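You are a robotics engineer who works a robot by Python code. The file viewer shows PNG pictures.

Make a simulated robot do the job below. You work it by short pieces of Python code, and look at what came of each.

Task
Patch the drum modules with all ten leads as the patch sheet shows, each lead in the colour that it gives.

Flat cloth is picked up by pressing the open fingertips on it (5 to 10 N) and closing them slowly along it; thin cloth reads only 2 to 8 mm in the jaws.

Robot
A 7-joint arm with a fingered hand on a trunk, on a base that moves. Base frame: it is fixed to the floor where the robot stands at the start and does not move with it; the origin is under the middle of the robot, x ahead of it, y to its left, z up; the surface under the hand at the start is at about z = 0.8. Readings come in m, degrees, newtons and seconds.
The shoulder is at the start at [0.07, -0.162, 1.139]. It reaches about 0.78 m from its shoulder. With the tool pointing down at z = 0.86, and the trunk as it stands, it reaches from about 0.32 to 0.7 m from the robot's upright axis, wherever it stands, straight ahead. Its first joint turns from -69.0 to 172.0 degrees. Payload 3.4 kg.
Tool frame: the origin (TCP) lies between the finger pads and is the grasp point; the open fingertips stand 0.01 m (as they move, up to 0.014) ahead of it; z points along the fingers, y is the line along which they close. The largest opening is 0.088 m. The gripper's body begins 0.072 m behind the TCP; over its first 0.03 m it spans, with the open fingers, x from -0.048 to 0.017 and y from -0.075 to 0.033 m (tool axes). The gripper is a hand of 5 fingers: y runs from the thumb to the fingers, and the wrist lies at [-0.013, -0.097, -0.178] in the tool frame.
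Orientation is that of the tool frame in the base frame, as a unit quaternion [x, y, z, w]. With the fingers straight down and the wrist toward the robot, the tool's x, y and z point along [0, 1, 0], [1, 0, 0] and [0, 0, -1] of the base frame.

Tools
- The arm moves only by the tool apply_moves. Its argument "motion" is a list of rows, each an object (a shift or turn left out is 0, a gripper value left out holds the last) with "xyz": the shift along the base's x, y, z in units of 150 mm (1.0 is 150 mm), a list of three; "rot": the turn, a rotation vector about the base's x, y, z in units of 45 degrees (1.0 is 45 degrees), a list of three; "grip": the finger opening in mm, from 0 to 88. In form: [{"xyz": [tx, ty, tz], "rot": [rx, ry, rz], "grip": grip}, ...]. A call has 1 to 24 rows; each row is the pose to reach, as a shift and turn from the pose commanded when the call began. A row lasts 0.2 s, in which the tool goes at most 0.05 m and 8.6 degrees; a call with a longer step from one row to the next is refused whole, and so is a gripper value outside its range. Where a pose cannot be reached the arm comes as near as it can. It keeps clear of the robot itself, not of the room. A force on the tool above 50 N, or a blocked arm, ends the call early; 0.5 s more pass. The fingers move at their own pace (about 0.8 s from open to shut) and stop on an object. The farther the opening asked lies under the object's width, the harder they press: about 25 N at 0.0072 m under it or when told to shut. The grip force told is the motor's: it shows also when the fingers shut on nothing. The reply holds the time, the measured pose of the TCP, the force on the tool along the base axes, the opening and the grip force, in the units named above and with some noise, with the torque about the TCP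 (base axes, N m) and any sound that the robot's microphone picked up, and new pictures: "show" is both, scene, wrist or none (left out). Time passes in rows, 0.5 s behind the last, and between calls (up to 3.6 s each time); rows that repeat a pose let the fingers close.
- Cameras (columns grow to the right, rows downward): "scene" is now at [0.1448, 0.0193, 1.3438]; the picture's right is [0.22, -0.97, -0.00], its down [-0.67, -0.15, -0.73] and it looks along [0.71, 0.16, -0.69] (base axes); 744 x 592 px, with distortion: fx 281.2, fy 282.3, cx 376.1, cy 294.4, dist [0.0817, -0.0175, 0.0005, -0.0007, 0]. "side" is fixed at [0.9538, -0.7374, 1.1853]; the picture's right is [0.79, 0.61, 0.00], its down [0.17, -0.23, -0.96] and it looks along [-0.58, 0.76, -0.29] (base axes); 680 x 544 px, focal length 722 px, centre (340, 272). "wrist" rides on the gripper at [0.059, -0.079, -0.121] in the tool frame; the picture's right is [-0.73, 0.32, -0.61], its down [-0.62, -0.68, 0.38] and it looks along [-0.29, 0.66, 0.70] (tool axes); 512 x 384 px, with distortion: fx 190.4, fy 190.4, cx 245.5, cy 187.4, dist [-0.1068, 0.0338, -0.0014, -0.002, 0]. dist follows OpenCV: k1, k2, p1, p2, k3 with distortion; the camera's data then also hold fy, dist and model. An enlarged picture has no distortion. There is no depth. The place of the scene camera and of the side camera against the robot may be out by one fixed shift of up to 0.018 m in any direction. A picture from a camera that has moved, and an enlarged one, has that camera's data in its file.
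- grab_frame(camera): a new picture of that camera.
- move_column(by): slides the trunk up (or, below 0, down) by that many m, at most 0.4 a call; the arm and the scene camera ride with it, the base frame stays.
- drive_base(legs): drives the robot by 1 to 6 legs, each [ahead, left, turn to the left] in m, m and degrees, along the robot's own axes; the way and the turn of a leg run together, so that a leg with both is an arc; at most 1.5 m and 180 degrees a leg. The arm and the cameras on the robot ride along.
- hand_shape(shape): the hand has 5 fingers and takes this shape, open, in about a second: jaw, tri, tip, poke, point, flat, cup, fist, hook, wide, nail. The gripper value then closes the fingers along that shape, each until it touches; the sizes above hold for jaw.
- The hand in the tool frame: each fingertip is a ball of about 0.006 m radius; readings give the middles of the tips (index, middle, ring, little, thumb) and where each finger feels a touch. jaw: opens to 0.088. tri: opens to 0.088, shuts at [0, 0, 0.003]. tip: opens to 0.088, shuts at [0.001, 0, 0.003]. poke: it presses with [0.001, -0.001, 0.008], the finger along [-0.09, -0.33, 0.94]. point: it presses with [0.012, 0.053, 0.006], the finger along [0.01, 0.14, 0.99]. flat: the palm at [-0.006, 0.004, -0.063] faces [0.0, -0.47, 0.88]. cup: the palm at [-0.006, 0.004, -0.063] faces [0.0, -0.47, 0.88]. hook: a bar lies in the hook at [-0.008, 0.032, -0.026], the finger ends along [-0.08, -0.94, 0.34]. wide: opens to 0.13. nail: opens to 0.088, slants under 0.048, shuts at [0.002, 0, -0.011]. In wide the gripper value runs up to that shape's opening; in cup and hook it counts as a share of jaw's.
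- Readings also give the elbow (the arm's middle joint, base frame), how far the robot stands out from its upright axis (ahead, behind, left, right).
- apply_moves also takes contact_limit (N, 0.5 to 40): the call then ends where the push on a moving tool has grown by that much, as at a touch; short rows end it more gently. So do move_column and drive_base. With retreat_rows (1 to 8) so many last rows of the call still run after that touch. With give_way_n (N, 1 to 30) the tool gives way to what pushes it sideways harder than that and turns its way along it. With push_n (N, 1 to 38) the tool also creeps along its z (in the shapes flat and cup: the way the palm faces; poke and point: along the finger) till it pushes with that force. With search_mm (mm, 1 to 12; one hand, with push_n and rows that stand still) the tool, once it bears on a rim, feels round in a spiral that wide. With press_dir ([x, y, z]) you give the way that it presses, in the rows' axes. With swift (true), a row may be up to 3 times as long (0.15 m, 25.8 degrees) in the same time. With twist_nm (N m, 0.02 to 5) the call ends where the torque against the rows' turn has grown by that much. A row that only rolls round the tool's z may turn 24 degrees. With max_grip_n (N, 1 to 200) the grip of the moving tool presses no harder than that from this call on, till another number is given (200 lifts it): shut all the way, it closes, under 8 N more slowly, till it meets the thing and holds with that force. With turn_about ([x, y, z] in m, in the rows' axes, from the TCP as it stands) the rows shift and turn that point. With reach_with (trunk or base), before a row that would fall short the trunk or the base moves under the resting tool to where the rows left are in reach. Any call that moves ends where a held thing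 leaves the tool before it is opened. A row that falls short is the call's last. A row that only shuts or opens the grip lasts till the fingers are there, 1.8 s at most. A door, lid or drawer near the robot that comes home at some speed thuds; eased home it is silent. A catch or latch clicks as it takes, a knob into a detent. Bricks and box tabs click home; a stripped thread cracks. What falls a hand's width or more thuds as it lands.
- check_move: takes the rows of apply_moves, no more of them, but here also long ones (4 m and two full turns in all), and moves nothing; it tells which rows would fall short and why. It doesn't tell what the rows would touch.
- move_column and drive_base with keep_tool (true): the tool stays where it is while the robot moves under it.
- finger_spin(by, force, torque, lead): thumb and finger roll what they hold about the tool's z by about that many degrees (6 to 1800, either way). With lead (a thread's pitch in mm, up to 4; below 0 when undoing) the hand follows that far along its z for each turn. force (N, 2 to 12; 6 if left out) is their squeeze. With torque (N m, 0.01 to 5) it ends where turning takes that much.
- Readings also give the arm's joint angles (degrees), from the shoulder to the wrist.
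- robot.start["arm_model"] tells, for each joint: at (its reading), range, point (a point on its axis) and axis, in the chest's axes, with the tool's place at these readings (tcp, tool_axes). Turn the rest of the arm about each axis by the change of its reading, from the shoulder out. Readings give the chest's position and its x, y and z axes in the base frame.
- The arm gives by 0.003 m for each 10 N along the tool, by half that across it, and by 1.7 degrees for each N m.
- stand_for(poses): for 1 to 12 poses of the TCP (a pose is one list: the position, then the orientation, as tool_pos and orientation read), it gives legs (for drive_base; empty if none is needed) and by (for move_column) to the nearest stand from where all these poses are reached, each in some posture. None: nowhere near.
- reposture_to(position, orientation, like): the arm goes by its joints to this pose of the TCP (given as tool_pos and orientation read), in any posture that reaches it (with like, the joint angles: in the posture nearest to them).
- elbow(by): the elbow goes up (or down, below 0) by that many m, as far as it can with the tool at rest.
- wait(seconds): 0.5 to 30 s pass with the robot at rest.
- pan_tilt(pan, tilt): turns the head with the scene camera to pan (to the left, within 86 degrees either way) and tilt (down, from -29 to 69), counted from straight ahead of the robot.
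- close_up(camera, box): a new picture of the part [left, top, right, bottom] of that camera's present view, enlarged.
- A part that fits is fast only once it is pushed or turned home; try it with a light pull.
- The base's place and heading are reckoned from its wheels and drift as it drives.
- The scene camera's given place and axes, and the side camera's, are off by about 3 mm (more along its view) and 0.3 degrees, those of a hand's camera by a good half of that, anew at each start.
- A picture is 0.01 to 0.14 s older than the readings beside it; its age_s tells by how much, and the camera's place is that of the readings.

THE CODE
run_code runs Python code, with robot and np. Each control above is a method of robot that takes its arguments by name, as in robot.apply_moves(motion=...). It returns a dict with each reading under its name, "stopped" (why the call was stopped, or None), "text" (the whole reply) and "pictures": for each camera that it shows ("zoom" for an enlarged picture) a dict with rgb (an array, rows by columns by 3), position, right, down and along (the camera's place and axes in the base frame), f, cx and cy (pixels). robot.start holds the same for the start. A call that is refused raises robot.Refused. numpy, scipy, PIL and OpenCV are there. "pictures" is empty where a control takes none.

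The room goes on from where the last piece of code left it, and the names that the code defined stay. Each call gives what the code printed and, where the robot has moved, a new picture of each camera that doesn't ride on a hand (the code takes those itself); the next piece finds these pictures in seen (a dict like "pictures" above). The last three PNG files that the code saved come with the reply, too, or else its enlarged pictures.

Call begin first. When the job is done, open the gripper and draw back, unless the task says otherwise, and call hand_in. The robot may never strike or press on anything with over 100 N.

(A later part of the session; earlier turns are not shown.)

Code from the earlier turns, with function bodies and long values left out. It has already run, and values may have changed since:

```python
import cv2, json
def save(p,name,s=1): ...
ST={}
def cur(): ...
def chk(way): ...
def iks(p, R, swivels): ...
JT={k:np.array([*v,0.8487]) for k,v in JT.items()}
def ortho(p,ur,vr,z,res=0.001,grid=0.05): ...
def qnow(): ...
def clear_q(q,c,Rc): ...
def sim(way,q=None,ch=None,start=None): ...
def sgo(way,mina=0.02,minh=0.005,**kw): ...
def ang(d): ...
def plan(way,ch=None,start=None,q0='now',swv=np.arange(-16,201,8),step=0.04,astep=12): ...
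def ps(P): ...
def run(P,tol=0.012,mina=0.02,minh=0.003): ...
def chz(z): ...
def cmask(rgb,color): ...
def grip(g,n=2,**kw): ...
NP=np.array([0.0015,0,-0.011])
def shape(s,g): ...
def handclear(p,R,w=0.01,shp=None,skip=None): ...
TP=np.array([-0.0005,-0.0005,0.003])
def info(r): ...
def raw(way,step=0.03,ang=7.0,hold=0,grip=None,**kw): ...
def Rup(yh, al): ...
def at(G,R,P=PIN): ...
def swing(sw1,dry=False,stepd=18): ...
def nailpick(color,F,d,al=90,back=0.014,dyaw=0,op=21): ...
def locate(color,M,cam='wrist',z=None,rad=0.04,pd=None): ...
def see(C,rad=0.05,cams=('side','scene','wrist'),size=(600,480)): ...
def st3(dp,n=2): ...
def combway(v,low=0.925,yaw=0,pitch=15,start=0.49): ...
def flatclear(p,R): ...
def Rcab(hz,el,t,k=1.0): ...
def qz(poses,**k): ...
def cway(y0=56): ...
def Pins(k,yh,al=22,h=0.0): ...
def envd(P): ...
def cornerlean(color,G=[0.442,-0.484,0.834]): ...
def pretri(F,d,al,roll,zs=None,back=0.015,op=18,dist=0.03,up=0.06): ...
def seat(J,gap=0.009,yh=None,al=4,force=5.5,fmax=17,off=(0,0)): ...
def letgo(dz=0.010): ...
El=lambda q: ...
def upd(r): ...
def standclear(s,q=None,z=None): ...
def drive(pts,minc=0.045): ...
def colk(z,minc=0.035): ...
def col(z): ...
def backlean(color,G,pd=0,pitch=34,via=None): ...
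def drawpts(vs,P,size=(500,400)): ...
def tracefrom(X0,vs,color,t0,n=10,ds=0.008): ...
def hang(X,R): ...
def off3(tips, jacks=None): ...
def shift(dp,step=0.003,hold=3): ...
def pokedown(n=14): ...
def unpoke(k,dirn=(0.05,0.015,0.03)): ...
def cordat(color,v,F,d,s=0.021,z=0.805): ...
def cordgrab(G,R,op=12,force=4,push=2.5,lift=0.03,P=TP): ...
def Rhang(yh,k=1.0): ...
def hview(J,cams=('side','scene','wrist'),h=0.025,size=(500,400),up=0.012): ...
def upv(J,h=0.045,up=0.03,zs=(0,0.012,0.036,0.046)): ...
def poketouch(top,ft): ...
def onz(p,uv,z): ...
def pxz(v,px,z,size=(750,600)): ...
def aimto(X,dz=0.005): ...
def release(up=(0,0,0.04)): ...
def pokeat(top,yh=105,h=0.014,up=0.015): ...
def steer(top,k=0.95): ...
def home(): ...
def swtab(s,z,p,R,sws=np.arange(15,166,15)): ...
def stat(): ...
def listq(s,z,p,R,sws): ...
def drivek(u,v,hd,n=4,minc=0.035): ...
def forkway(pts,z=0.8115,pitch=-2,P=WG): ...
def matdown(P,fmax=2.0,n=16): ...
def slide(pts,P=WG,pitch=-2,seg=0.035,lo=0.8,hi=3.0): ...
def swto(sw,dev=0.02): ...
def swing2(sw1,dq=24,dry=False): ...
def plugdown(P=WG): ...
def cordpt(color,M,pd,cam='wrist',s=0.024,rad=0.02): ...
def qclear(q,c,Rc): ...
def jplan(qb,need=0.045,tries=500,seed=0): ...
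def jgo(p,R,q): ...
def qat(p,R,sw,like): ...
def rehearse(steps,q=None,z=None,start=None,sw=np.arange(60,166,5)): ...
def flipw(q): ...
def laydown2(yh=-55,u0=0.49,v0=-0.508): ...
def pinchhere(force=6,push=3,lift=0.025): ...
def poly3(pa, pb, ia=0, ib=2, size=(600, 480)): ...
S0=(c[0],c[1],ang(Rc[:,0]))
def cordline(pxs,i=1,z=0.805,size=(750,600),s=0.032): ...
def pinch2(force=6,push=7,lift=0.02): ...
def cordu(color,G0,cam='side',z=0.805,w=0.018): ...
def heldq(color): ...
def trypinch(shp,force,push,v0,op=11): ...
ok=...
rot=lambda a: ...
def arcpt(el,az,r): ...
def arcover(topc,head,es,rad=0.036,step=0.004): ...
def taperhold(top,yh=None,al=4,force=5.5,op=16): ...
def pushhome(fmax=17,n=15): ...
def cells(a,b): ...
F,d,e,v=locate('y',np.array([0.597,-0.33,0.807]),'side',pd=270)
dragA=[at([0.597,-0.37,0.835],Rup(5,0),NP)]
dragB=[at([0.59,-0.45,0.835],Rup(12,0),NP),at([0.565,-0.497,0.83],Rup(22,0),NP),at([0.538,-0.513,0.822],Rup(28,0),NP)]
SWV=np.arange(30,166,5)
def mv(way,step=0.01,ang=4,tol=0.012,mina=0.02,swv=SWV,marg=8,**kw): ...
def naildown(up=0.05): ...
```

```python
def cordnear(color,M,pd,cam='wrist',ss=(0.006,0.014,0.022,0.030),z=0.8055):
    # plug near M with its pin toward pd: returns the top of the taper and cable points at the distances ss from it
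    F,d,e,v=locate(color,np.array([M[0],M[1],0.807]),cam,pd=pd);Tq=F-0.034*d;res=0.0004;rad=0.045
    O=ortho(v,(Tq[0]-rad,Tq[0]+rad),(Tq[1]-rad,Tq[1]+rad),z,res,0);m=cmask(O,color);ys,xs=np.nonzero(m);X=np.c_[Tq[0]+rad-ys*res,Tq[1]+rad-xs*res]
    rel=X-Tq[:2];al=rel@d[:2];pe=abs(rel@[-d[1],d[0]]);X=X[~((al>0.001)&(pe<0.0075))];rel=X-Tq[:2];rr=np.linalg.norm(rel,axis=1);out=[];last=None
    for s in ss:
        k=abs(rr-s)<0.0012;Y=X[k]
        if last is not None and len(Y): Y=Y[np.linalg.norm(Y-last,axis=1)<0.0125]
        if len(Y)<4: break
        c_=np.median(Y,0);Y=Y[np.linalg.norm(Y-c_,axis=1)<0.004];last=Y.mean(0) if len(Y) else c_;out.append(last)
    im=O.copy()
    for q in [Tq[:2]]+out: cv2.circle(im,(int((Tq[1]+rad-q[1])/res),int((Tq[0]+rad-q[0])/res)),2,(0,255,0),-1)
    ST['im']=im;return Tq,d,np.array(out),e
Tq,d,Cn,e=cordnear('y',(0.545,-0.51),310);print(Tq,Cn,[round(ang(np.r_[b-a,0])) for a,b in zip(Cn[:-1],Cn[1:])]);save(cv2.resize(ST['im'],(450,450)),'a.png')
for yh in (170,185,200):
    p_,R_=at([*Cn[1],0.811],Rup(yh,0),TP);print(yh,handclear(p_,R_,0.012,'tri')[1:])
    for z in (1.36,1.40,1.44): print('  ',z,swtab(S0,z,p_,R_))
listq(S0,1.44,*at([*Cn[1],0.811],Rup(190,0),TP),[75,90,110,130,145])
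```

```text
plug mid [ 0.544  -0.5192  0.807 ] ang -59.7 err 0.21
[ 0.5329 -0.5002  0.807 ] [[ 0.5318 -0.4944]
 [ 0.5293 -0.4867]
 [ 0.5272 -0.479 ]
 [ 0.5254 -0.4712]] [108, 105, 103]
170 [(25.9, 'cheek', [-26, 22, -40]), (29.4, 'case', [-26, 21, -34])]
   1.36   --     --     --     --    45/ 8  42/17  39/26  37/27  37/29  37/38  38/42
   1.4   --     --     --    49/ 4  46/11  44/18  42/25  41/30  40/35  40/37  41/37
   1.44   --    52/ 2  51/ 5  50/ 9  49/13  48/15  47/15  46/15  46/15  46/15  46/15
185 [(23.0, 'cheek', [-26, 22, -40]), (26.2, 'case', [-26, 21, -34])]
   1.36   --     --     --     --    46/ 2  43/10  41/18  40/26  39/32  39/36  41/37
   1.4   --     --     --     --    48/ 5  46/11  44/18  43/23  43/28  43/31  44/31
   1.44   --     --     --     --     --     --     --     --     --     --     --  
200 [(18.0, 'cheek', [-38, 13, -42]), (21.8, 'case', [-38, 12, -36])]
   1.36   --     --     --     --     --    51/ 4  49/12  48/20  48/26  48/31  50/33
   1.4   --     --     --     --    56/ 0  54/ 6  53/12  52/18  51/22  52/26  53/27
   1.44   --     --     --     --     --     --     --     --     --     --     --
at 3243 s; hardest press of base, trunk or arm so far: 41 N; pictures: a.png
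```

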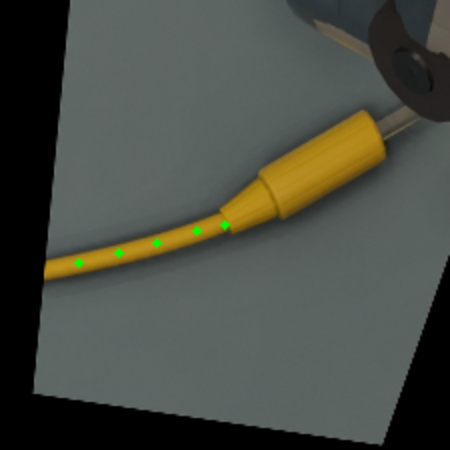

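```python
J=JT['IN'];G=Cn[1]
A1=[at([0.535,-0.50,0.885],Rup(60,0),TP),at([0.53,-0.495,0.885],Rup(125,0),TP),at([*G,0.88],Rup(170,0),TP)]
A2=[at([*G,0.87],Rup(190,0),TP),at([*G,0.811],Rup(190,0),TP)]
C1=[at([*G,0.885],Rup(185,0),TP),at([0.545,-0.44,0.93],Rup(160,0),TP),at([0.55,-0.36,0.95],Rup(140,0),TP)]
for yh,al in ((112,0),(120,-10),(130,-15)):
    C2=[at([0.545,-0.27,0.96],Rup((140+yh)/2,al/2),TP)]
    C3=[at([0.52,-0.16,0.97],Rup(yh,al),TP)]
    C4=[at([0.45,-0.095,0.96],Rup(yh,al),TP),at([0.445,-0.095,0.91],Rup(yh,al),TP)]
    print('----',yh,al);rehearse([A1,1.40,A2,C1,C2,1.35,C3,1.31,C4],sw=np.arange(60,166,5))
```

```text
---- 112 0
  sim {'q': array([  39.,   64., -147.,   64., -119.,  -52.,  172.]), 'arm': 0.029, 'hand': 0.066, 'marg': 0, 'err': 0.0153, 'jump': 46, 'sw': -159} 
  plan {'ok': True, 'cost': 9.7, 'arm': 0.042, 'hand': 0.026, 'self': 0.096, 'marg': 11, 'jump': 18, 'q0': array([-37.,  61., -38.,  96., -22., -55., 144.]), 'q1': array([-35.,  42.,  15.,  64., -76.,  60.,  62.])}
trunk 1.4 [-43.  42.  22.  76. -77.  61.  70.] sw 95
  sim {'q': array([-20.,  42.,   6.,  47., -83.,  71.,  43.]), 'arm': 0.026, 'hand': 0.028, 'marg': 10, 'err': 0.0, 'jump': 12, 'sw': 90} 
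  plan {'ok': True, 'cost': 3.7, 'arm': 0.04, 'hand': 0.026, 'self': 0.134, 'marg': 16, 'jump': 12, 'q0': array([-40.,  47.,  14.,  72., -74.,  63.,  62.]), 'q1': array([-20.,  48.,  -9.,  47., -68.,  65.,  41.])}
  sim {'q': array([-39.,  52.,  26.,  78., -77.,  49., 106.]), 'arm': 0.012, 'hand': 0.045, 'marg': 11, 'err': 0.0, 'jump': 11, 'sw': 88} 
  plan {'ok': True, 'cost': 11.0, 'arm': 0.027, 'hand': 0.012, 'self': 0.125, 'marg': 12, 'jump': 15, 'q0': array([-31.,  45.,  10.,  62., -79.,  69.,  53.]), 'q1': array([-31.,  43.,  35.,  78., -91.,  62., 107.])}
  sim {'q': array([-20.,  58.,  11.,  68., -83.,  44., 124.]), 'arm': 0.025, 'hand': 0.055, 'marg': 31, 'err': 0.0, 'jump': 6, 'sw': 83} 
  plan {'ok': True, 'cost': 1.8, 'arm': 0.04, 'hand': 0.027, 'self': 0.151, 'marg': 30, 'jump': 8, 'q0': array([-31.,  51.,  25.,  75., -84.,  51., 113.]), 'q1': array([-17.,  52.,  20.,  68., -94.,  51., 125.])}
trunk 1.35 [-29.  61.  22.  78. -86.  47. 133.] sw 83
  sim {'q': array([  12.,   61.,   -7.,   59., -100.,   47.,  151.]), 'arm': 0.051, 'hand': 0.075, 'marg': 21, 'err': 0.0, 'jump': 11, 'sw': 71} 
  plan {'ok': True, 'cost': 1.0, 'arm': 0.065, 'hand': 0.055, 'self': 0.172, 'marg': 23, 'jump': 14, 'q0': array([-16.,  60.,  16.,  73., -94.,  49., 140.]), 'q1': array([  12.,   56.,    3.,   59., -108.,   53.,  149.])}
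trunk 1.31 [   9.   64.   -3.   65. -102.   51.  156.] sw 71
  sim {'q': array([  38.,   46.,  -16.,   36., -113.,   48.,  145.]), 'arm': 0.102, 'hand': 0.101, 'marg': 15, 'err': 0.0, 'jump': 8, 'sw': 51} 
  plan {'ok': True, 'cost': 1.2, 'arm': 0.108, 'hand': 0.101, 'self': 0.159, 'marg': 15, 'jump': 10, 'q0': array([  19.,   60.,   -8.,   61., -107.,   53.,  157.]), 'q1': array([  40.,   48.,  -26.,   36., -106.,   45.,  147.])}
---- 120 -10
  sim {'q': array([  39.,   64., -147.,   64., -119.,  -52.,  172.]), 'arm': 0.029, 'hand': 0.066, 'marg': 0, 'err': 0.0153, 'jump': 46, 'sw': -159} 
  plan {'ok': True, 'cost': 9.7, 'arm': 0.042, 'hand': 0.026, 'self': 0.096, 'marg': 11, 'jump': 18, 'q0': array([-37.,  61., -38.,  96., -22., -55., 144.]), 'q1': array([-35.,  42.,  15.,  64., -76.,  60.,  62.])}
trunk 1.4 [-43.  42.  22.  76. -77.  61.  70.] sw 95
  sim {'q': array([-20.,  42.,   6.,  47., -83.,  71.,  43.]), 'arm': 0.026, 'hand': 0.028, 'marg': 10, 'err': 0.0, 'jump': 12, 'sw': 90} 
  plan {'ok': True, 'cost': 3.7, 'arm': 0.04, 'hand': 0.026, 'self': 0.134, 'marg': 16, 'jump': 12, 'q0': array([-40.,  47.,  14.,  72., -74.,  63.,  62.]), 'q1': array([-20.,  48.,  -9.,  47., -68.,  65.,  41.])}
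  sim {'q': array([-39.,  52.,  26.,  78., -77.,  49., 106.]), 'arm': 0.012, 'hand': 0.045, 'marg': 11, 'err': 0.0, 'jump': 11, 'sw': 88} 
  plan {'ok': True, 'cost': 11.0, 'arm': 0.027, 'hand': 0.012, 'self': 0.125, 'marg': 12, 'jump': 15, 'q0': array([-31.,  45.,  10.,  62., -79.,  69.,  53.]), 'q1': array([-31.,  43.,  35.,  78., -91.,  62., 107.])}
  sim {'q': array([-22.,  58.,  12.,  71., -86.,  41., 122.]), 'arm': 0.027, 'hand': 0.056, 'marg': 30, 'err': 0.0, 'jump': 5, 'sw': 84} 
  plan {'ok': True, 'cost': 1.3, 'arm': 0.042, 'hand': 0.029, 'self': 0.15, 'marg': 30, 'jump': 8, 'q0': array([-32.,  51.,  26.,  76., -85.,  51., 112.]), 'q1': array([-19.,  51.,  21.,  71., -96.,  50., 121.])}
trunk 1.35 [-31.  61.  23.  81. -89.  45. 130.] sw 84
  sim {'q': array([   8.,   61.,   -7.,   65., -107.,   43.,  148.]), 'arm': 0.052, 'hand': 0.083, 'marg': 24, 'err': 0.0, 'jump': 11, 'sw': 73} 
  plan {'ok': True, 'cost': 1.0, 'arm': 0.064, 'hand': 0.065, 'self': 0.175, 'marg': 27, 'jump': 13, 'q0': array([-18.,  59.,  17.,  77., -99.,  47., 137.]), 'q1': array([   7.,   57.,    1.,   65., -112.,   48.,  145.])}
trunk 1.31 [   5.   65.   -2.   71. -108.   48.  152.] sw 73
  sim {'q': array([  34.,   47.,  -17.,   46., -119.,   45.,  144.]), 'arm': 0.097, 'hand': 0.102, 'marg': 19, 'err': 0.0, 'jump': 8, 'sw': 54} 
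  plan {'ok': True, 'cost': 0.8, 'arm': 0.105, 'hand': 0.102, 'self': 0.158, 'marg': 20, 'jump': 10, 'q0': array([  15.,   60.,   -6.,   67., -114.,   51.,  152.]), 'q1': array([  35.,   49.,  -23.,   46., -115.,   43.,  145.])}
---- 130 -15
  sim {'q': array([  39.,   64., -147.,   64., -119.,  -52.,  172.]), 'arm': 0.029, 'hand': 0.066, 'marg': 0, 'err': 0.0153, 'jump': 46, 'sw': -159} 
  plan {'ok': True, 'cost': 9.7, 'arm': 0.042, 'hand': 0.026, 'self': 0.096, 'marg': 11, 'jump': 18, 'q0': array([-37.,  61., -38.,  96., -22., -55., 144.]), 'q1': array([-35.,  42.,  15.,  64., -76.,  60.,  62.])}
trunk 1.4 [-43.  42.  22.  76. -77.  61.  70.] sw 95
  sim {'q': array([-20.,  42.,   6.,  47., -83.,  71.,  43.]), 'arm': 0.026, 'hand': 0.028, 'marg': 10, 'err': 0.0, 'jump': 12, 'sw': 90} 
  plan {'ok': True, 'cost': 3.7, 'arm': 0.04, 'hand': 0.026, 'self': 0.134, 'marg': 16, 'jump': 12, 'q0': array([-40.,  47.,  14.,  72., -74.,  63.,  62.]), 'q1': array([-20.,  48.,  -9.,  47., -68.,  65.,  41.])}
  sim {'q': array([-39.,  52.,  26.,  78., -77.,  49., 106.]), 'arm': 0.012, 'hand': 0.045, 'marg': 11, 'err': 0.0, 'jump': 11, 'sw': 88} 
  plan {'ok': True, 'cost': 11.0, 'arm': 0.027, 'hand': 0.012, 'self': 0.125, 'marg': 12, 'jump': 15, 'q0': array([-31.,  45.,  10.,  62., -79.,  69.,  53.]), 'q1': array([-31.,  43.,  35.,  78., -91.,  62., 107.])}
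  sim {'q': array([-22.,  57.,  13.,  71., -85.,  42., 115.]), 'arm': 0.027, 'hand': 0.056, 'marg': 30, 'err': 0.0, 'jump': 5, 'sw': 83} 
  plan {'ok': True, 'cost': 1.3, 'arm': 0.042, 'hand': 0.029, 'self': 0.15, 'marg': 30, 'jump': 8, 'q0': array([-32.,  51.,  25.,  76., -85.,  51., 110.]), 'q1': array([-19.,  51.,  21.,  71., -95.,  50., 115.])}
trunk 1.35 [-31.  60.  23.  80. -88.  46. 123.] sw 83
  sim {'q': array([   6.,   61.,   -5.,   65., -103.,   43.,  133.]), 'arm': 0.054, 'hand': 0.083, 'marg': 37, 'err': 0.0, 'jump': 10, 'sw': 72} 
  plan {'ok': True, 'cost': 0.8, 'arm': 0.064, 'hand': 0.063, 'self': 0.175, 'marg': 33, 'jump': 13, 'q0': array([-18.,  59.,  17.,  77., -96.,  48., 127.]), 'q1': array([   6.,   57.,    2.,   65., -108.,   47.,  131.])}
trunk 1.31 [   4.   65.   -1.   71. -104.   47.  138.] sw 73
  sim {'q': array([  32.,   47.,  -16.,   46., -115.,   45.,  130.]), 'arm': 0.095, 'hand': 0.101, 'marg': 30, 'err': 0.0, 'jump': 8, 'sw': 54} 
  plan {'ok': True, 'cost': 0.6, 'arm': 0.098, 'hand': 0.101, 'self': 0.158, 'marg': 31, 'jump': 11, 'q0': array([  14.,   62.,   -9.,   67., -107.,   48.,  140.]), 'q1': array([  33.,   49.,  -22.,   46., -111.,   43.,  131.])}
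at 3243 s; hardest press of base, trunk or arm so far: 41 N; pictures: none, as the robot has not moved
```

```python
def autopinch(color,M,pd,yhr,ds=(0.015,0.021,0.013),side=1,hover=0.868,force=6,push=6,mina=0.015,cam='wrist',hang=0.047):
    for dd_ in ds:
        grip(11,2)
        Tq,d,Cn,e=cordnear(color,M,pd,cam=cam);ss=np.array([0.006,0.014,0.022,0.030])[:len(Cn)];assert len(Cn)>=3 and e<0.9,(Cn,e)
        G=np.array([np.interp(dd_,ss,Cn[:,0]),np.interp(dd_,ss,Cn[:,1])]);hd=ang(np.r_[Cn[2]-Cn[0],0]);mid=(yhr[0]+yhr[1])/2
        yh=float(np.clip(mid+(hd+90*side-mid+180)%360-180,*yhr));R=Rup(yh,0);hc=[h for h in handclear(*at([*G,0.811],R,TP),0.011,'tri') if h[1]!='mat'][0]
        print('try d',dd_,'G',G.round(4),'cable %.0f yh %.0f'%(hd,yh),hc);assert hc[0]>2
        sgo([at([*G,0.84],R,TP),at([*G,0.8155],R,TP)],step=0.008,ang=3,minh=-0.003,mina=mina,hold=1,quiet=True,contact_limit=4)
        pinch2(force=force,push=push,lift=0.025);a=heldq(color);b=0
        if a>100:
            p,_=ST['cmd'];raw([(p+[0,0,hang],R)],step=0.005,hold=12);info(ST['r']);b=heldq(color)
        print('near tips',a,b)
        if b>100: return True
        M=(Tq+0.022*d)[:2];pd=ang(d);grip(11,2);sgo([at([*G,hover],R,TP)],step=0.008,quiet=True,mina=mina,hold=2)
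    return False
shape('tri',11)
P=plan(A1,swv=np.arange(90,166,5));print(ps(P));run(P,tol=0.02);stat()
colk(1.40,minc=0.025);mv([at([*G,0.868],Rup(186,0),TP)],mina=0.015);swing(118);stat()
ok=autopinch('y',(0.544,-0.519),300,(160,195));print(ok);stat()
see(cur()[0]+[0,-0.005,-0.03],0.055,cams=('side','wrist'),size=(750,600))
```

```text
{'ok': True, 'cost': 9.7, 'arm': 0.042, 'hand': 0.026, 'self': 0.096, 'marg': 11, 'jump': 18, 'q0': array([-37.,  61., -38.,  96., -22., -55., 144.]), 'q1': array([-35.,  42.,  15.,  64., -76.,  60.,  62.])}
t=3254 tcp [ 0.5296 -0.4867  0.8819] F [0.4 0.5 0.3] w 0.0120 g 0.0 elb [ 0.564 -0.67   1.241] q [-35, 42, 13, 64, -74, 60, 62] 
z 1.439 sw 97 clear [0.024 0.063] [-35, 42, 13, 64, -74, 60, 62] [ 0.53  -0.487  0.882]
Traceback (most recent call last):
  File "code614", line 18, in <module>
    colk(1.40,minc=0.025);mv([at([*G,0.868],Rup(186,0),TP)],mina=0.015);swing(118);stat()
    ~~~~^^^^^^^^^^^^^^^^^
  File "code281", line 28, in colk
    assert cl and min(cl)>minc,('trunk move too close or out of reach',cl,sw)
           ^^^^^^^^^^^^^^^^^^^
AssertionError: ('trunk move too close or out of reach', [np.float64(0.023701493498938617), np.float64(0.023690852300038243), np.float64(0.023680193984814843)], np.float64(96.56791849427383))
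at 3253 s; hardest press of base, trunk or arm so far: 41 N; pictures: scene, side
```

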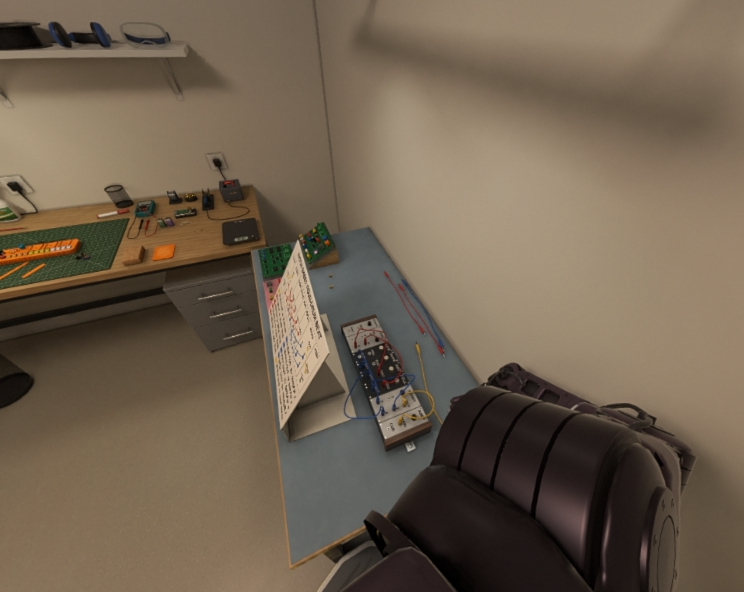

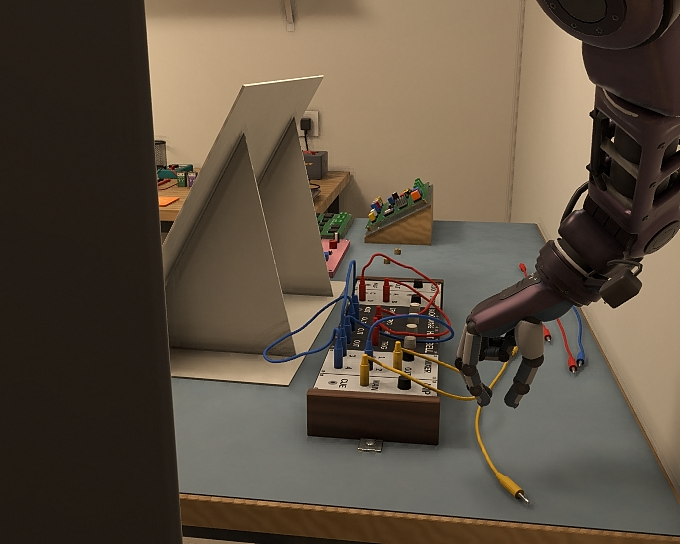

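```python
colk(1.40,minc=0.018);sgo([at([*G,0.868],Rup(186,0),TP)],mina=0.015,step=0.01,ang=3,quiet=True);swing(118);stat()
ok=autopinch('y',(0.544,-0.519),300,(160,195));print(ok);stat()
see(cur()[0]+[0,-0.005,-0.03],0.055,cams=('side','wrist'),size=(750,600))
```

```text
t=3258 tcp [ 0.5292 -0.4882  0.8699] F [-0.1 -0.1  0.6] w 0.0120 g 0.1 elb [ 0.594 -0.627  1.254] q [-38, 59, -5, 69, -56, 54, 51] 
z 1.400 sw 120 clear [0.028 0.063] [-38, 59, -5, 69, -56, 54, 51] [ 0.529 -0.488  0.87 ]
plug mid [ 0.5441 -0.52    0.807 ] ang -60.1 err 0.30
try d 0.015 G [ 0.5285 -0.4867] cable 103 yh 193 (19.9, 'cheek', [-38, 13, -42])
touch [ 0.5288 -0.4868  0.8097] True
w 0.0127 g 0.1 F [-0.1  0.8  4.6] tips [[7.2, 12.2, 2.8], [-7.0, 11.3, 3.1], [0.1, -12.2, 2.4]] touch [None, [-11.9, 10.1, 10.4], [3.6, -15.1, 9.1]]  
[ 0.5288 -0.4867  0.8092]
w 0.0000 g 6.4 F [-0.1  1.9  4.6] tips [[6.7, 0.0, 3.2], [-7.0, 0.0, 4.0], [0.2, -7.1, 3.0]] touch [None, [-9.2, 0.8, 10.9], None]  
[ 0.5281 -0.4861  0.8115]
w 0.0000 g 6.1 F [0.2 0.6 0. ] tips [[7.0, -1.9, 2.1], [-8.5, 2.8, 5.4], [-0.3, -5.3, 4.2]] touch [None, None, None]  
w 0.0000 g 5.8 F [ 0.1 -0.1 -0.2] tips [[7.0, -1.9, 2.1], [-8.5, 2.8, 5.4], [-0.3, -5.3, 4.2]] touch [None, None, None]  
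near tips 1464 1969
True
z 1.400 sw 122 clear [0.033 0.059] [-38, 62, -7, 72, -56, 56, 49] [ 0.528 -0.487  0.884]
at 3273 s; hardest press of base, trunk or arm so far: 41 N; pictures: scene, side, a.png
```

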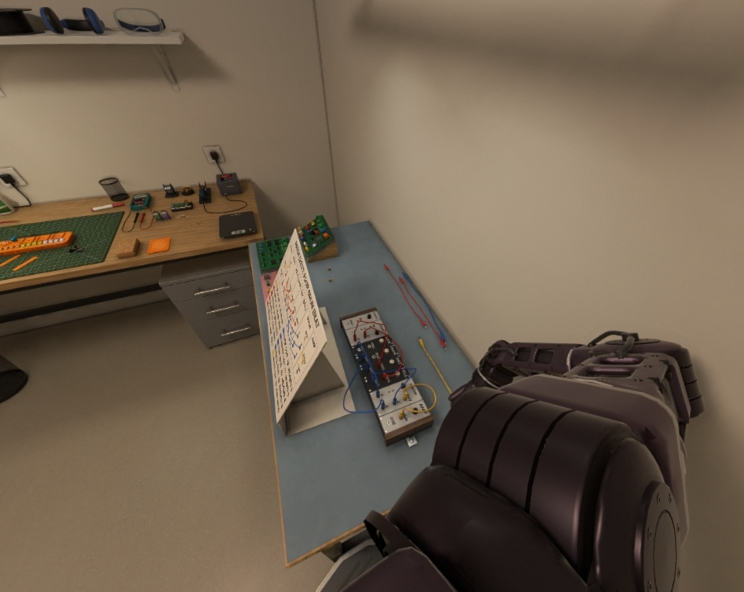

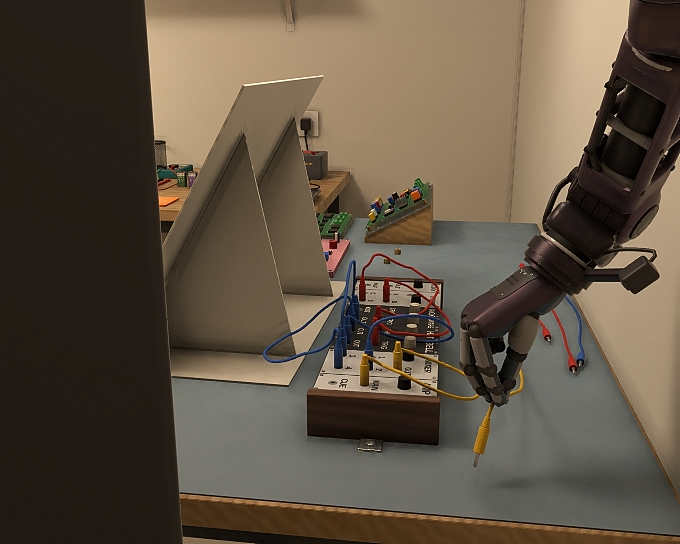

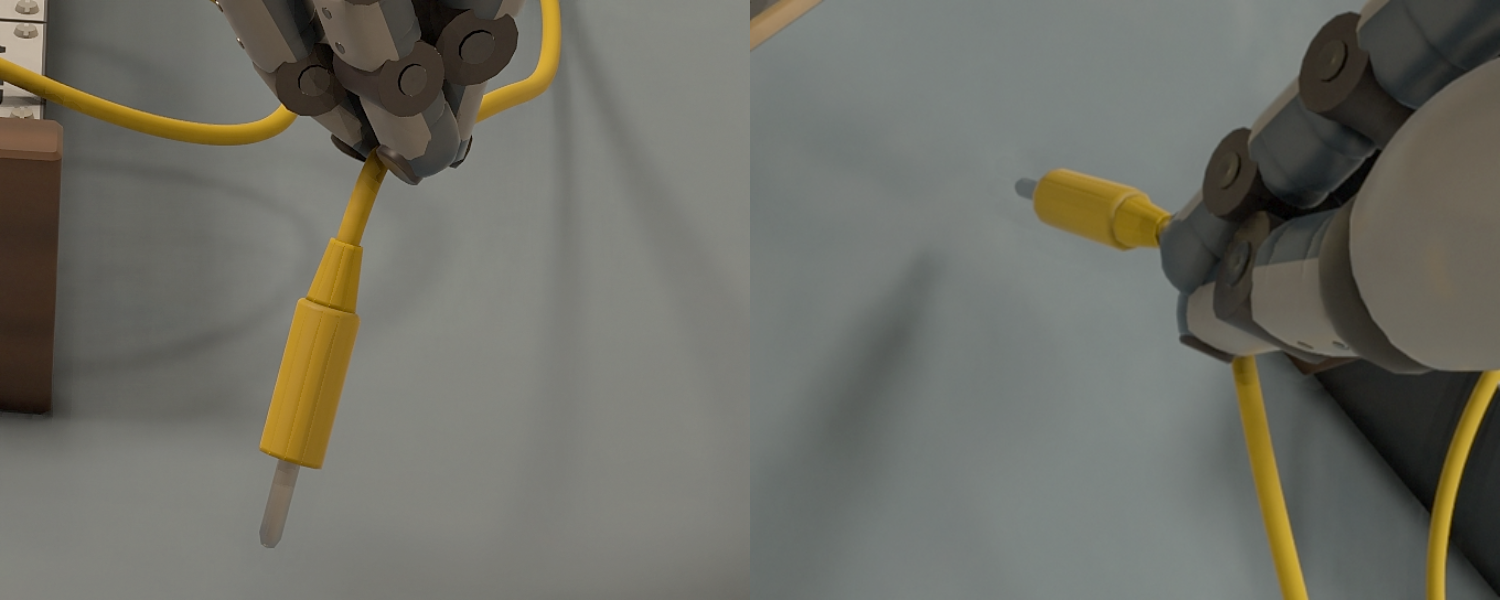

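```python
C1=[at([0.526,-0.48,0.90],Rup(185,-5),TP),at([0.522,-0.45,0.93],Rup(165,-12),TP),at([0.53,-0.40,0.95],Rup(148,-16),TP),at([0.54,-0.34,0.96],Rup(138,-18),TP)]
C2=[at([0.545,-0.27,0.965],Rup(133,-18),TP)];C3=[at([0.525,-0.17,0.975],Rup(130,-18),TP)];C4=[at([0.455,-0.09,0.97],Rup(128,-18),TP),at([0.445,-0.09,0.91],Rup(128,-18),TP)]
rehearse([C1,C2,1.35,C3,1.31,C4],sw=np.arange(60,166,5))
s=sim(C1+C2);print(s,chk(C1+C2)[:40])
if s['arm']>0.018 and s['jump']<30 and s['err']<0.001 and s['marg']>6:
    sgo(C1+C2,step=0.008,ang=3,mina=0.015,hold=3,contact_limit=6);stat();print(heldq('y'))
    see(cur()[0]+[0,0,-0.06],0.12,cams=('side','scene'),size=(750,600))
```

```text
sim {'q': array([-63.,  73.,  14.,  94., -50.,   2.,  94.]), 'arm': 0.018, 'hand': 0.062, 'marg': 0, 'err': 0.0, 'jump': 11, 'sw': 127} 
  plan {'ok': True, 'cost': 3.8, 'arm': 0.04, 'hand': 0.03, 'self': 0.091, 'marg': 17, 'jump': 21, 'q0': array([-48.,  54.,  14.,  80., -65.,  56.,  56.]), 'q1': array([ -32.,   32.,   39.,   94., -112.,   52.,  111.])}
  sim {'q': array([ -18.,   38.,   33.,   83., -117.,   52.,  117.]), 'arm': 0.071, 'hand': 0.091, 'marg': 29, 'err': 0.0, 'jump': 5, 'sw': 53} 
  plan {'ok': True, 'cost': 0.2, 'arm': 0.084, 'hand': 0.072, 'self': 0.12, 'marg': 31, 'jump': 6, 'q0': array([ -27.,   37.,   35.,   89., -113.,   50.,  116.]), 'q1': array([ -21.,   42.,   29.,   83., -114.,   48.,  120.])}
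trunk 1.35 [ -21.   40.   38.   91. -118.   59.  124.] sw 53
  sim {'q': array([   4.,   46.,   21.,   72., -123.,   58.,  127.]), 'arm': 0.08, 'hand': 0.098, 'marg': 22, 'err': 0.0, 'jump': 7, 'sw': 45} 
  plan {'ok': True, 'cost': 0.7, 'arm': 0.084, 'hand': 0.082, 'self': 0.156, 'marg': 28, 'jump': 10, 'q0': array([ -18.,   48.,   28.,   86., -116.,   53.,  130.]), 'q1': array([   1.,   54.,   11.,   72., -115.,   50.,  133.])}
trunk 1.31 [   3.   49.   23.   77. -124.   63.  131.] sw 45
  sim {'q': array([  30.,   39.,    4.,   49., -135.,   50.,  128.]), 'arm': 0.117, 'hand': 0.101, 'marg': 18, 'err': 0.0, 'jump': 7, 'sw': 33} 
  plan {'ok': True, 'cost': 1.4, 'arm': 0.103, 'hand': 0.101, 'self': 0.157, 'marg': 28, 'jump': 19, 'q0': array([   9.,   57.,    4.,   73., -118.,   53.,  140.]), 'q1': array([  33.,   49.,  -22.,   49., -118.,   41.,  137.])}
{'q': array([-28.,  81., -19.,  83., -45.,   2., 101.]), 'arm': 0.018, 'hand': 0.062, 'marg': 0, 'err': 0.0, 'jump': 17, 'sw': 127} every row is in reach
fingertips at the
at 3277 s; hardest press of base, trunk or arm so far: 41 N; pictures: scene, side
```

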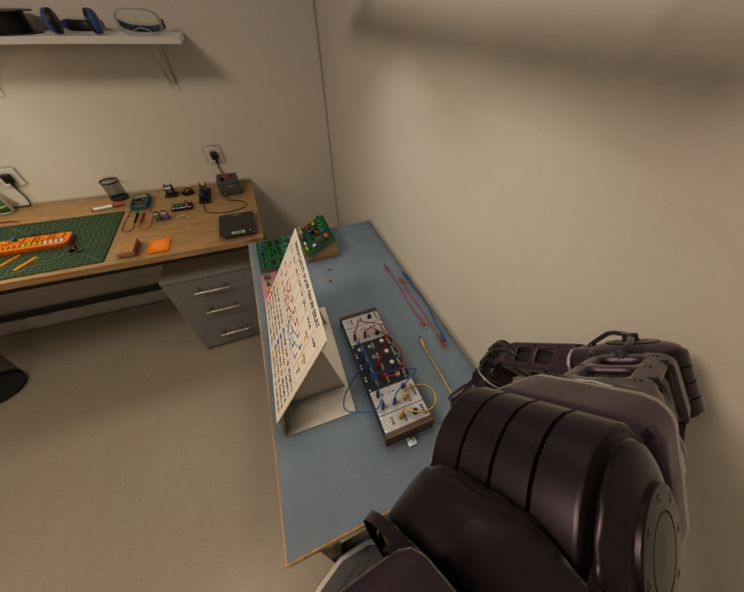

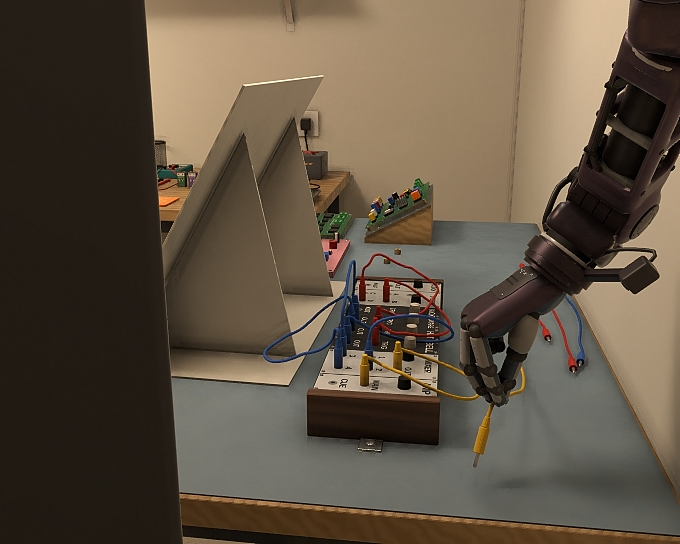

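```python
p0,R0=ST['cmd'];best=[]
for zt in (1.40,1.44):
    st=(p0+[0,0,zt-1.40],R0);c,Rc=chz(zt)
    for sw in (75,90,105,120,135,150):
        S=iks(Rc.T@(st[0]-c),Rc.T@R0,[sw])
        if not S: continue
        q=min(S,key=lambda t:abs(t[1]-qnow()).sum())[1]
        for al in (0,-10):
            C1=[at([0.522,-0.45,0.925],Rup(168,0),TP),at([0.527,-0.40,0.94],Rup(150,0),TP),at([0.54,-0.34,0.95],Rup(140,al/2),TP),at([0.545,-0.27,0.96],Rup(136,al),TP)]
            s=sim(C1,q=q,ch=(c,Rc),start=st);print(zt,sw,al,round(min(clear_q(q,c,Rc)),3),s)
```

```text
1.4 90 0 0.032 {'q': array([-12.,  53.,  17.,  62., -88.,  58., 111.]), 'arm': 0.029, 'hand': 0.059, 'marg': 8, 'err': 0.0, 'jump': 7, 'sw': 69}
1.4 90 -10 0.032 {'q': array([-20.,  51.,  21.,  73., -96.,  48., 114.]), 'arm': 0.031, 'hand': 0.065, 'marg': 8, 'err': 0.0, 'jump': 7, 'sw': 71}
1.4 105 0 0.032 {'q': array([-15.,  63.,   2.,  62., -69.,  47., 108.]), 'arm': 0.029, 'hand': 0.059, 'marg': 17, 'err': 0.0, 'jump': 9, 'sw': 90}
1.4 105 -10 0.032 {'q': array([-26.,  64.,   5.,  73., -76.,  32., 113.]), 'arm': 0.031, 'hand': 0.065, 'marg': 17, 'err': 0.0, 'jump': 6, 'sw': 95}
1.4 120 0 0.032 {'q': array([-13.,  71., -16.,  62., -50.,  39., 101.]), 'arm': 0.024, 'hand': 0.059, 'marg': 11, 'err': 0.0, 'jump': 10, 'sw': 107}
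1.4 120 -10 0.032 {'q': array([-24.,  74., -13.,  73., -49.,  21., 100.]), 'arm': 0.024, 'hand': 0.065, 'marg': 11, 'err': 0.0, 'jump': 9, 'sw': 115}
1.4 135 0 0.032 {'q': array([ -6.,  75., -32.,  62., -35.,  35.,  93.]), 'arm': 0.025, 'hand': 0.059, 'marg': 7, 'err': 0.0, 'jump': 13, 'sw': 118}
1.4 135 -10 0.032 {'q': array([-15.,  80., -31.,  73., -26.,  17.,  84.]), 'arm': 0.025, 'hand': 0.065, 'marg': 7, 'err': 0.0, 'jump': 12, 'sw': 125}
1.4 150 0 0.032 {'q': array([  3.,  78., -46.,  62., -24.,  33.,  88.]), 'arm': 0.029, 'hand': 0.059, 'marg': 32, 'err': 0.0, 'jump': 12, 'sw': 124}
1.4 150 -10 0.032 {'q': array([ -3.,  82., -47.,  73., -11.,  16.,  72.]), 'arm': 0.031, 'hand': 0.065, 'marg': 32, 'err': 0.0, 'jump': 11, 'sw': 131}
1.44 90 0 0.032 {'q': array([ -4.,  49.,  15.,  51., -90.,  58., 102.]), 'arm': 0.029, 'hand': 0.059, 'marg': 8, 'err': 0.0, 'jump': 7, 'sw': 64}
1.44 90 -10 0.032 {'q': array([-14.,  46.,  18.,  64., -96.,  47., 106.]), 'arm': 0.031, 'hand': 0.065, 'marg': 8, 'err': 0.0, 'jump': 6, 'sw': 66}
1.44 105 0 0.032 {'q': array([ -6.,  56.,  -0.,  51., -73.,  50., 100.]), 'arm': 0.029, 'hand': 0.059, 'marg': 18, 'err': 0.0, 'jump': 8, 'sw': 81}
1.44 105 -10 0.032 {'q': array([-16.,  56.,   3.,  64., -78.,  36., 105.]), 'arm': 0.031, 'hand': 0.065, 'marg': 18, 'err': 0.0, 'jump': 6, 'sw': 87}
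1.44 120 0 0.032 {'q': array([ -4.,  62., -16.,  51., -56.,  43.,  96.]), 'arm': 0.029, 'hand': 0.059, 'marg': 25, 'err': 0.0, 'jump': 9, 'sw': 97}
1.44 120 -10 0.032 {'q': array([-15.,  65., -15.,  64., -57.,  26.,  97.]), 'arm': 0.031, 'hand': 0.065, 'marg': 25, 'err': 0.0, 'jump': 7, 'sw': 105}
1.44 135 0 0.032 {'q': array([  1.,  67., -34.,  51., -39.,  39.,  89.]), 'arm': 0.029, 'hand': 0.059, 'marg': 27, 'err': 0.0, 'jump': 8, 'sw': 111}
1.44 135 -10 0.032 {'q': array([ -8.,  71., -32.,  64., -35.,  21.,  85.]), 'arm': 0.031, 'hand': 0.065, 'marg': 27, 'err': 0.0, 'jump': 8, 'sw': 117}
1.44 150 0 0.032 {'q': array([ 11.,  70., -55.,  51., -21.,  36.,  81.]), 'arm': 0.029, 'hand': 0.059, 'marg': 38, 'err': 0.0, 'jump': 8, 'sw': 124}
1.44 150 -10 0.032 {'q': array([  3.,  74., -52.,  64., -11.,  19.,  68.]), 'arm': 0.031, 'hand': 0.065, 'marg': 38, 'err': 0.0, 'jump': 7, 'sw': 128}
at 3277 s; hardest press of base, trunk or arm so far: 41 N; pictures: none, as the robot has not moved
```

```python
swing(105);print(heldq('y'))
C1=[at([0.522,-0.45,0.925],Rup(168,0),TP),at([0.527,-0.40,0.94],Rup(150,0),TP),at([0.54,-0.34,0.95],Rup(140,-5),TP),at([0.545,-0.27,0.96],Rup(136,-10),TP)]
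sgo(C1,step=0.008,ang=3,mina=0.018,hold=1,contact_limit=6,quiet=True);stat();print(heldq('y'))
colk(1.35,minc=0.02);stat()
C3=[at([0.53,-0.17,0.97],Rup(132,-16),TP)];print(sim(C3));sgo(C3,step=0.008,ang=3,hold=1,contact_limit=6,quiet=True);colk(1.31);stat();print(heldq('y'))
C4=[at([0.49,-0.085,0.96],Rup(128,-18),TP)];print(sim(C4));sgo(C4,step=0.008,ang=3,hold=5,contact_limit=6,quiet=True);stat();print(heldq('y'))
see(cur()[0]+[-0.02,0,-0.05],0.07)
```

```text
t=3282 tcp [ 0.5279 -0.4866  0.8856] F [-0.  -0.   0.4] w 0.0000 g 5.3 elb [ 0.593 -0.643  1.245] q [-39, 54, 6, 72, -70, 64, 54] 
2464
z 1.400 sw 99 clear [0.049 0.077] [-27, 66, 4, 74, -72, 30, 112] [ 0.545 -0.27   0.963]
0
z 1.351 sw 105 clear [0.031 0.076] [-45, 72, 18, 83, -71, 29, 119] [ 0.544 -0.27   0.963]
{'q': array([  5.,  70., -18.,  66., -88.,  33., 130.]), 'arm': 0.038, 'hand': 0.083, 'marg': 32, 'err': 0.0, 'jump': 15, 'sw': 90}
z 1.312 sw 95 clear [0.058 0.105] [-1, 76, -14, 74, -87, 33, 136] [ 0.53  -0.171  0.973]
0
{'q': array([  35.,   57.,  -25.,   50., -108.,   44.,  133.]), 'arm': 0.074, 'hand': 0.117, 'marg': 35, 'err': 0.0, 'jump': 11, 'sw': 66}
z 1.312 sw 67 clear [0.139 0.152] [35, 57, -26, 50, -108, 44, 135] [ 0.489 -0.086  0.963]
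0
at 3306 s; hardest press of base, trunk or arm so far: 41 N; pictures: scene, side, a.png
```

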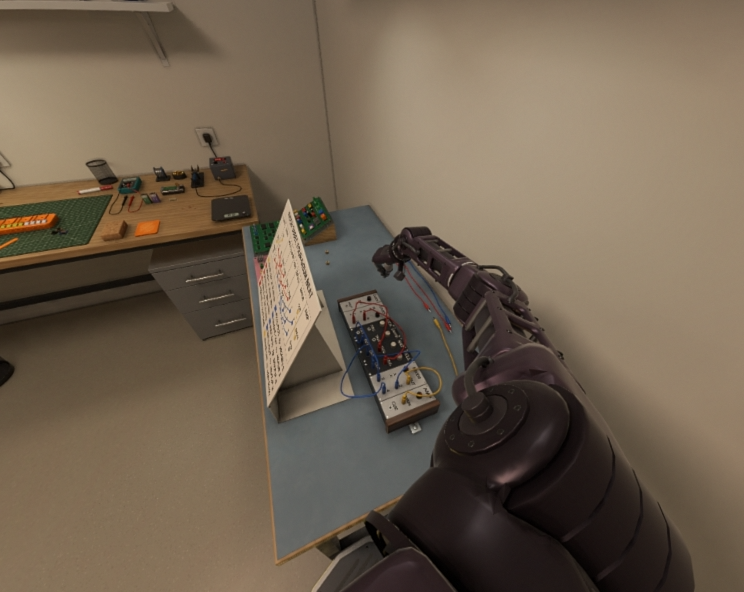

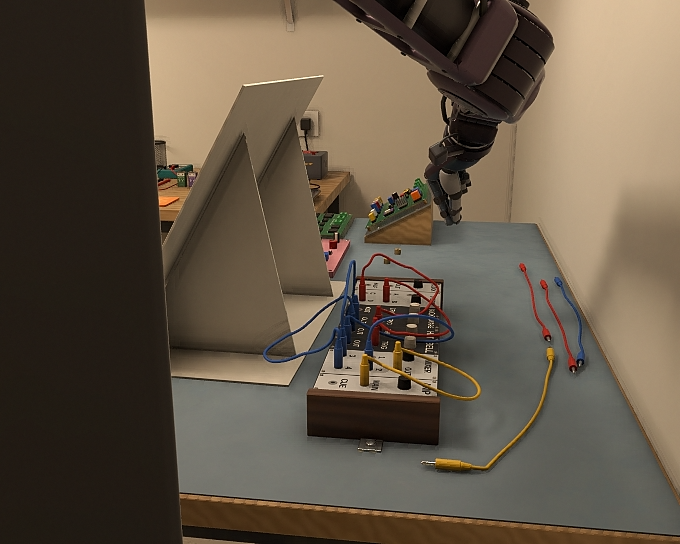

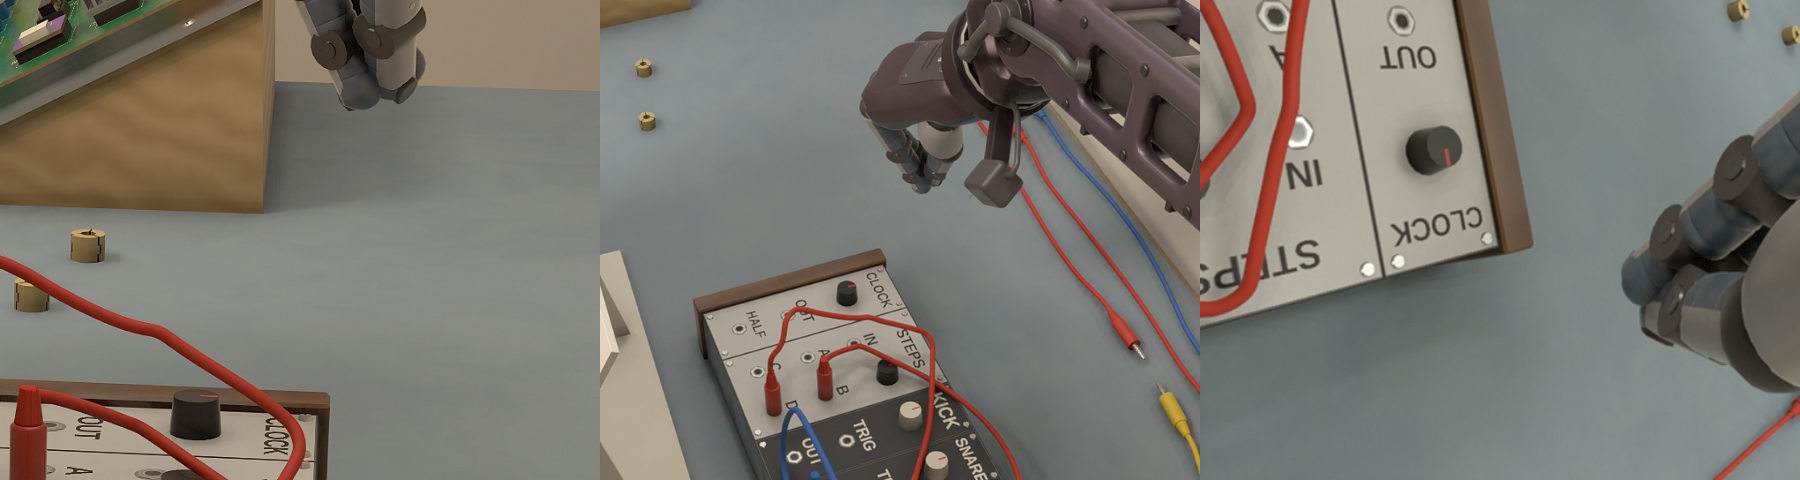

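```python
grip(11,2)
sgo([at([0.53,-0.17,0.97],Rup(130,-10),TP)],step=0.02,ang=5,quiet=True);col(1.37);stat()
mv([at([0.535,-0.30,0.99],Rup(130,-5),TP)],step=0.02,ang=5);col(1.43);stat()
mv([at([0.53,-0.40,0.94],Rup(130,0),TP),at([0.52,-0.47,0.88],Rup(130,0),TP)],step=0.015,ang=5);stat()
see([0.52,-0.47,0.81],0.055,cams=('side','wrist'),size=(750,600))
```

```text
z 1.366 sw 89 clear [0.065 0.097] [4, 74, -13, 69, -84, 41, 134] [ 0.529 -0.169  1.032]
planner
t=3317 tcp [ 0.5327 -0.3     0.9935] F [ 1.2  0.2 -0.6] w 0.0118 g 0.1 elb [ 0.575 -0.638  1.186] q [-31, 47, 38, 92, -104, 59, 134] 
z 1.429 sw 65 clear [0.06  0.084] [-30, 47, 38, 92, -104, 59, 134] [ 0.535 -0.301  1.055]
z 1.431 sw 75 clear [0.062 0.081] [-38, 23, 34, 81, -96, 48, 100] [ 0.518 -0.468  0.882]
at 3323 s; hardest press of base, trunk or arm so far: 41 N; pictures: scene, side, a.png
```

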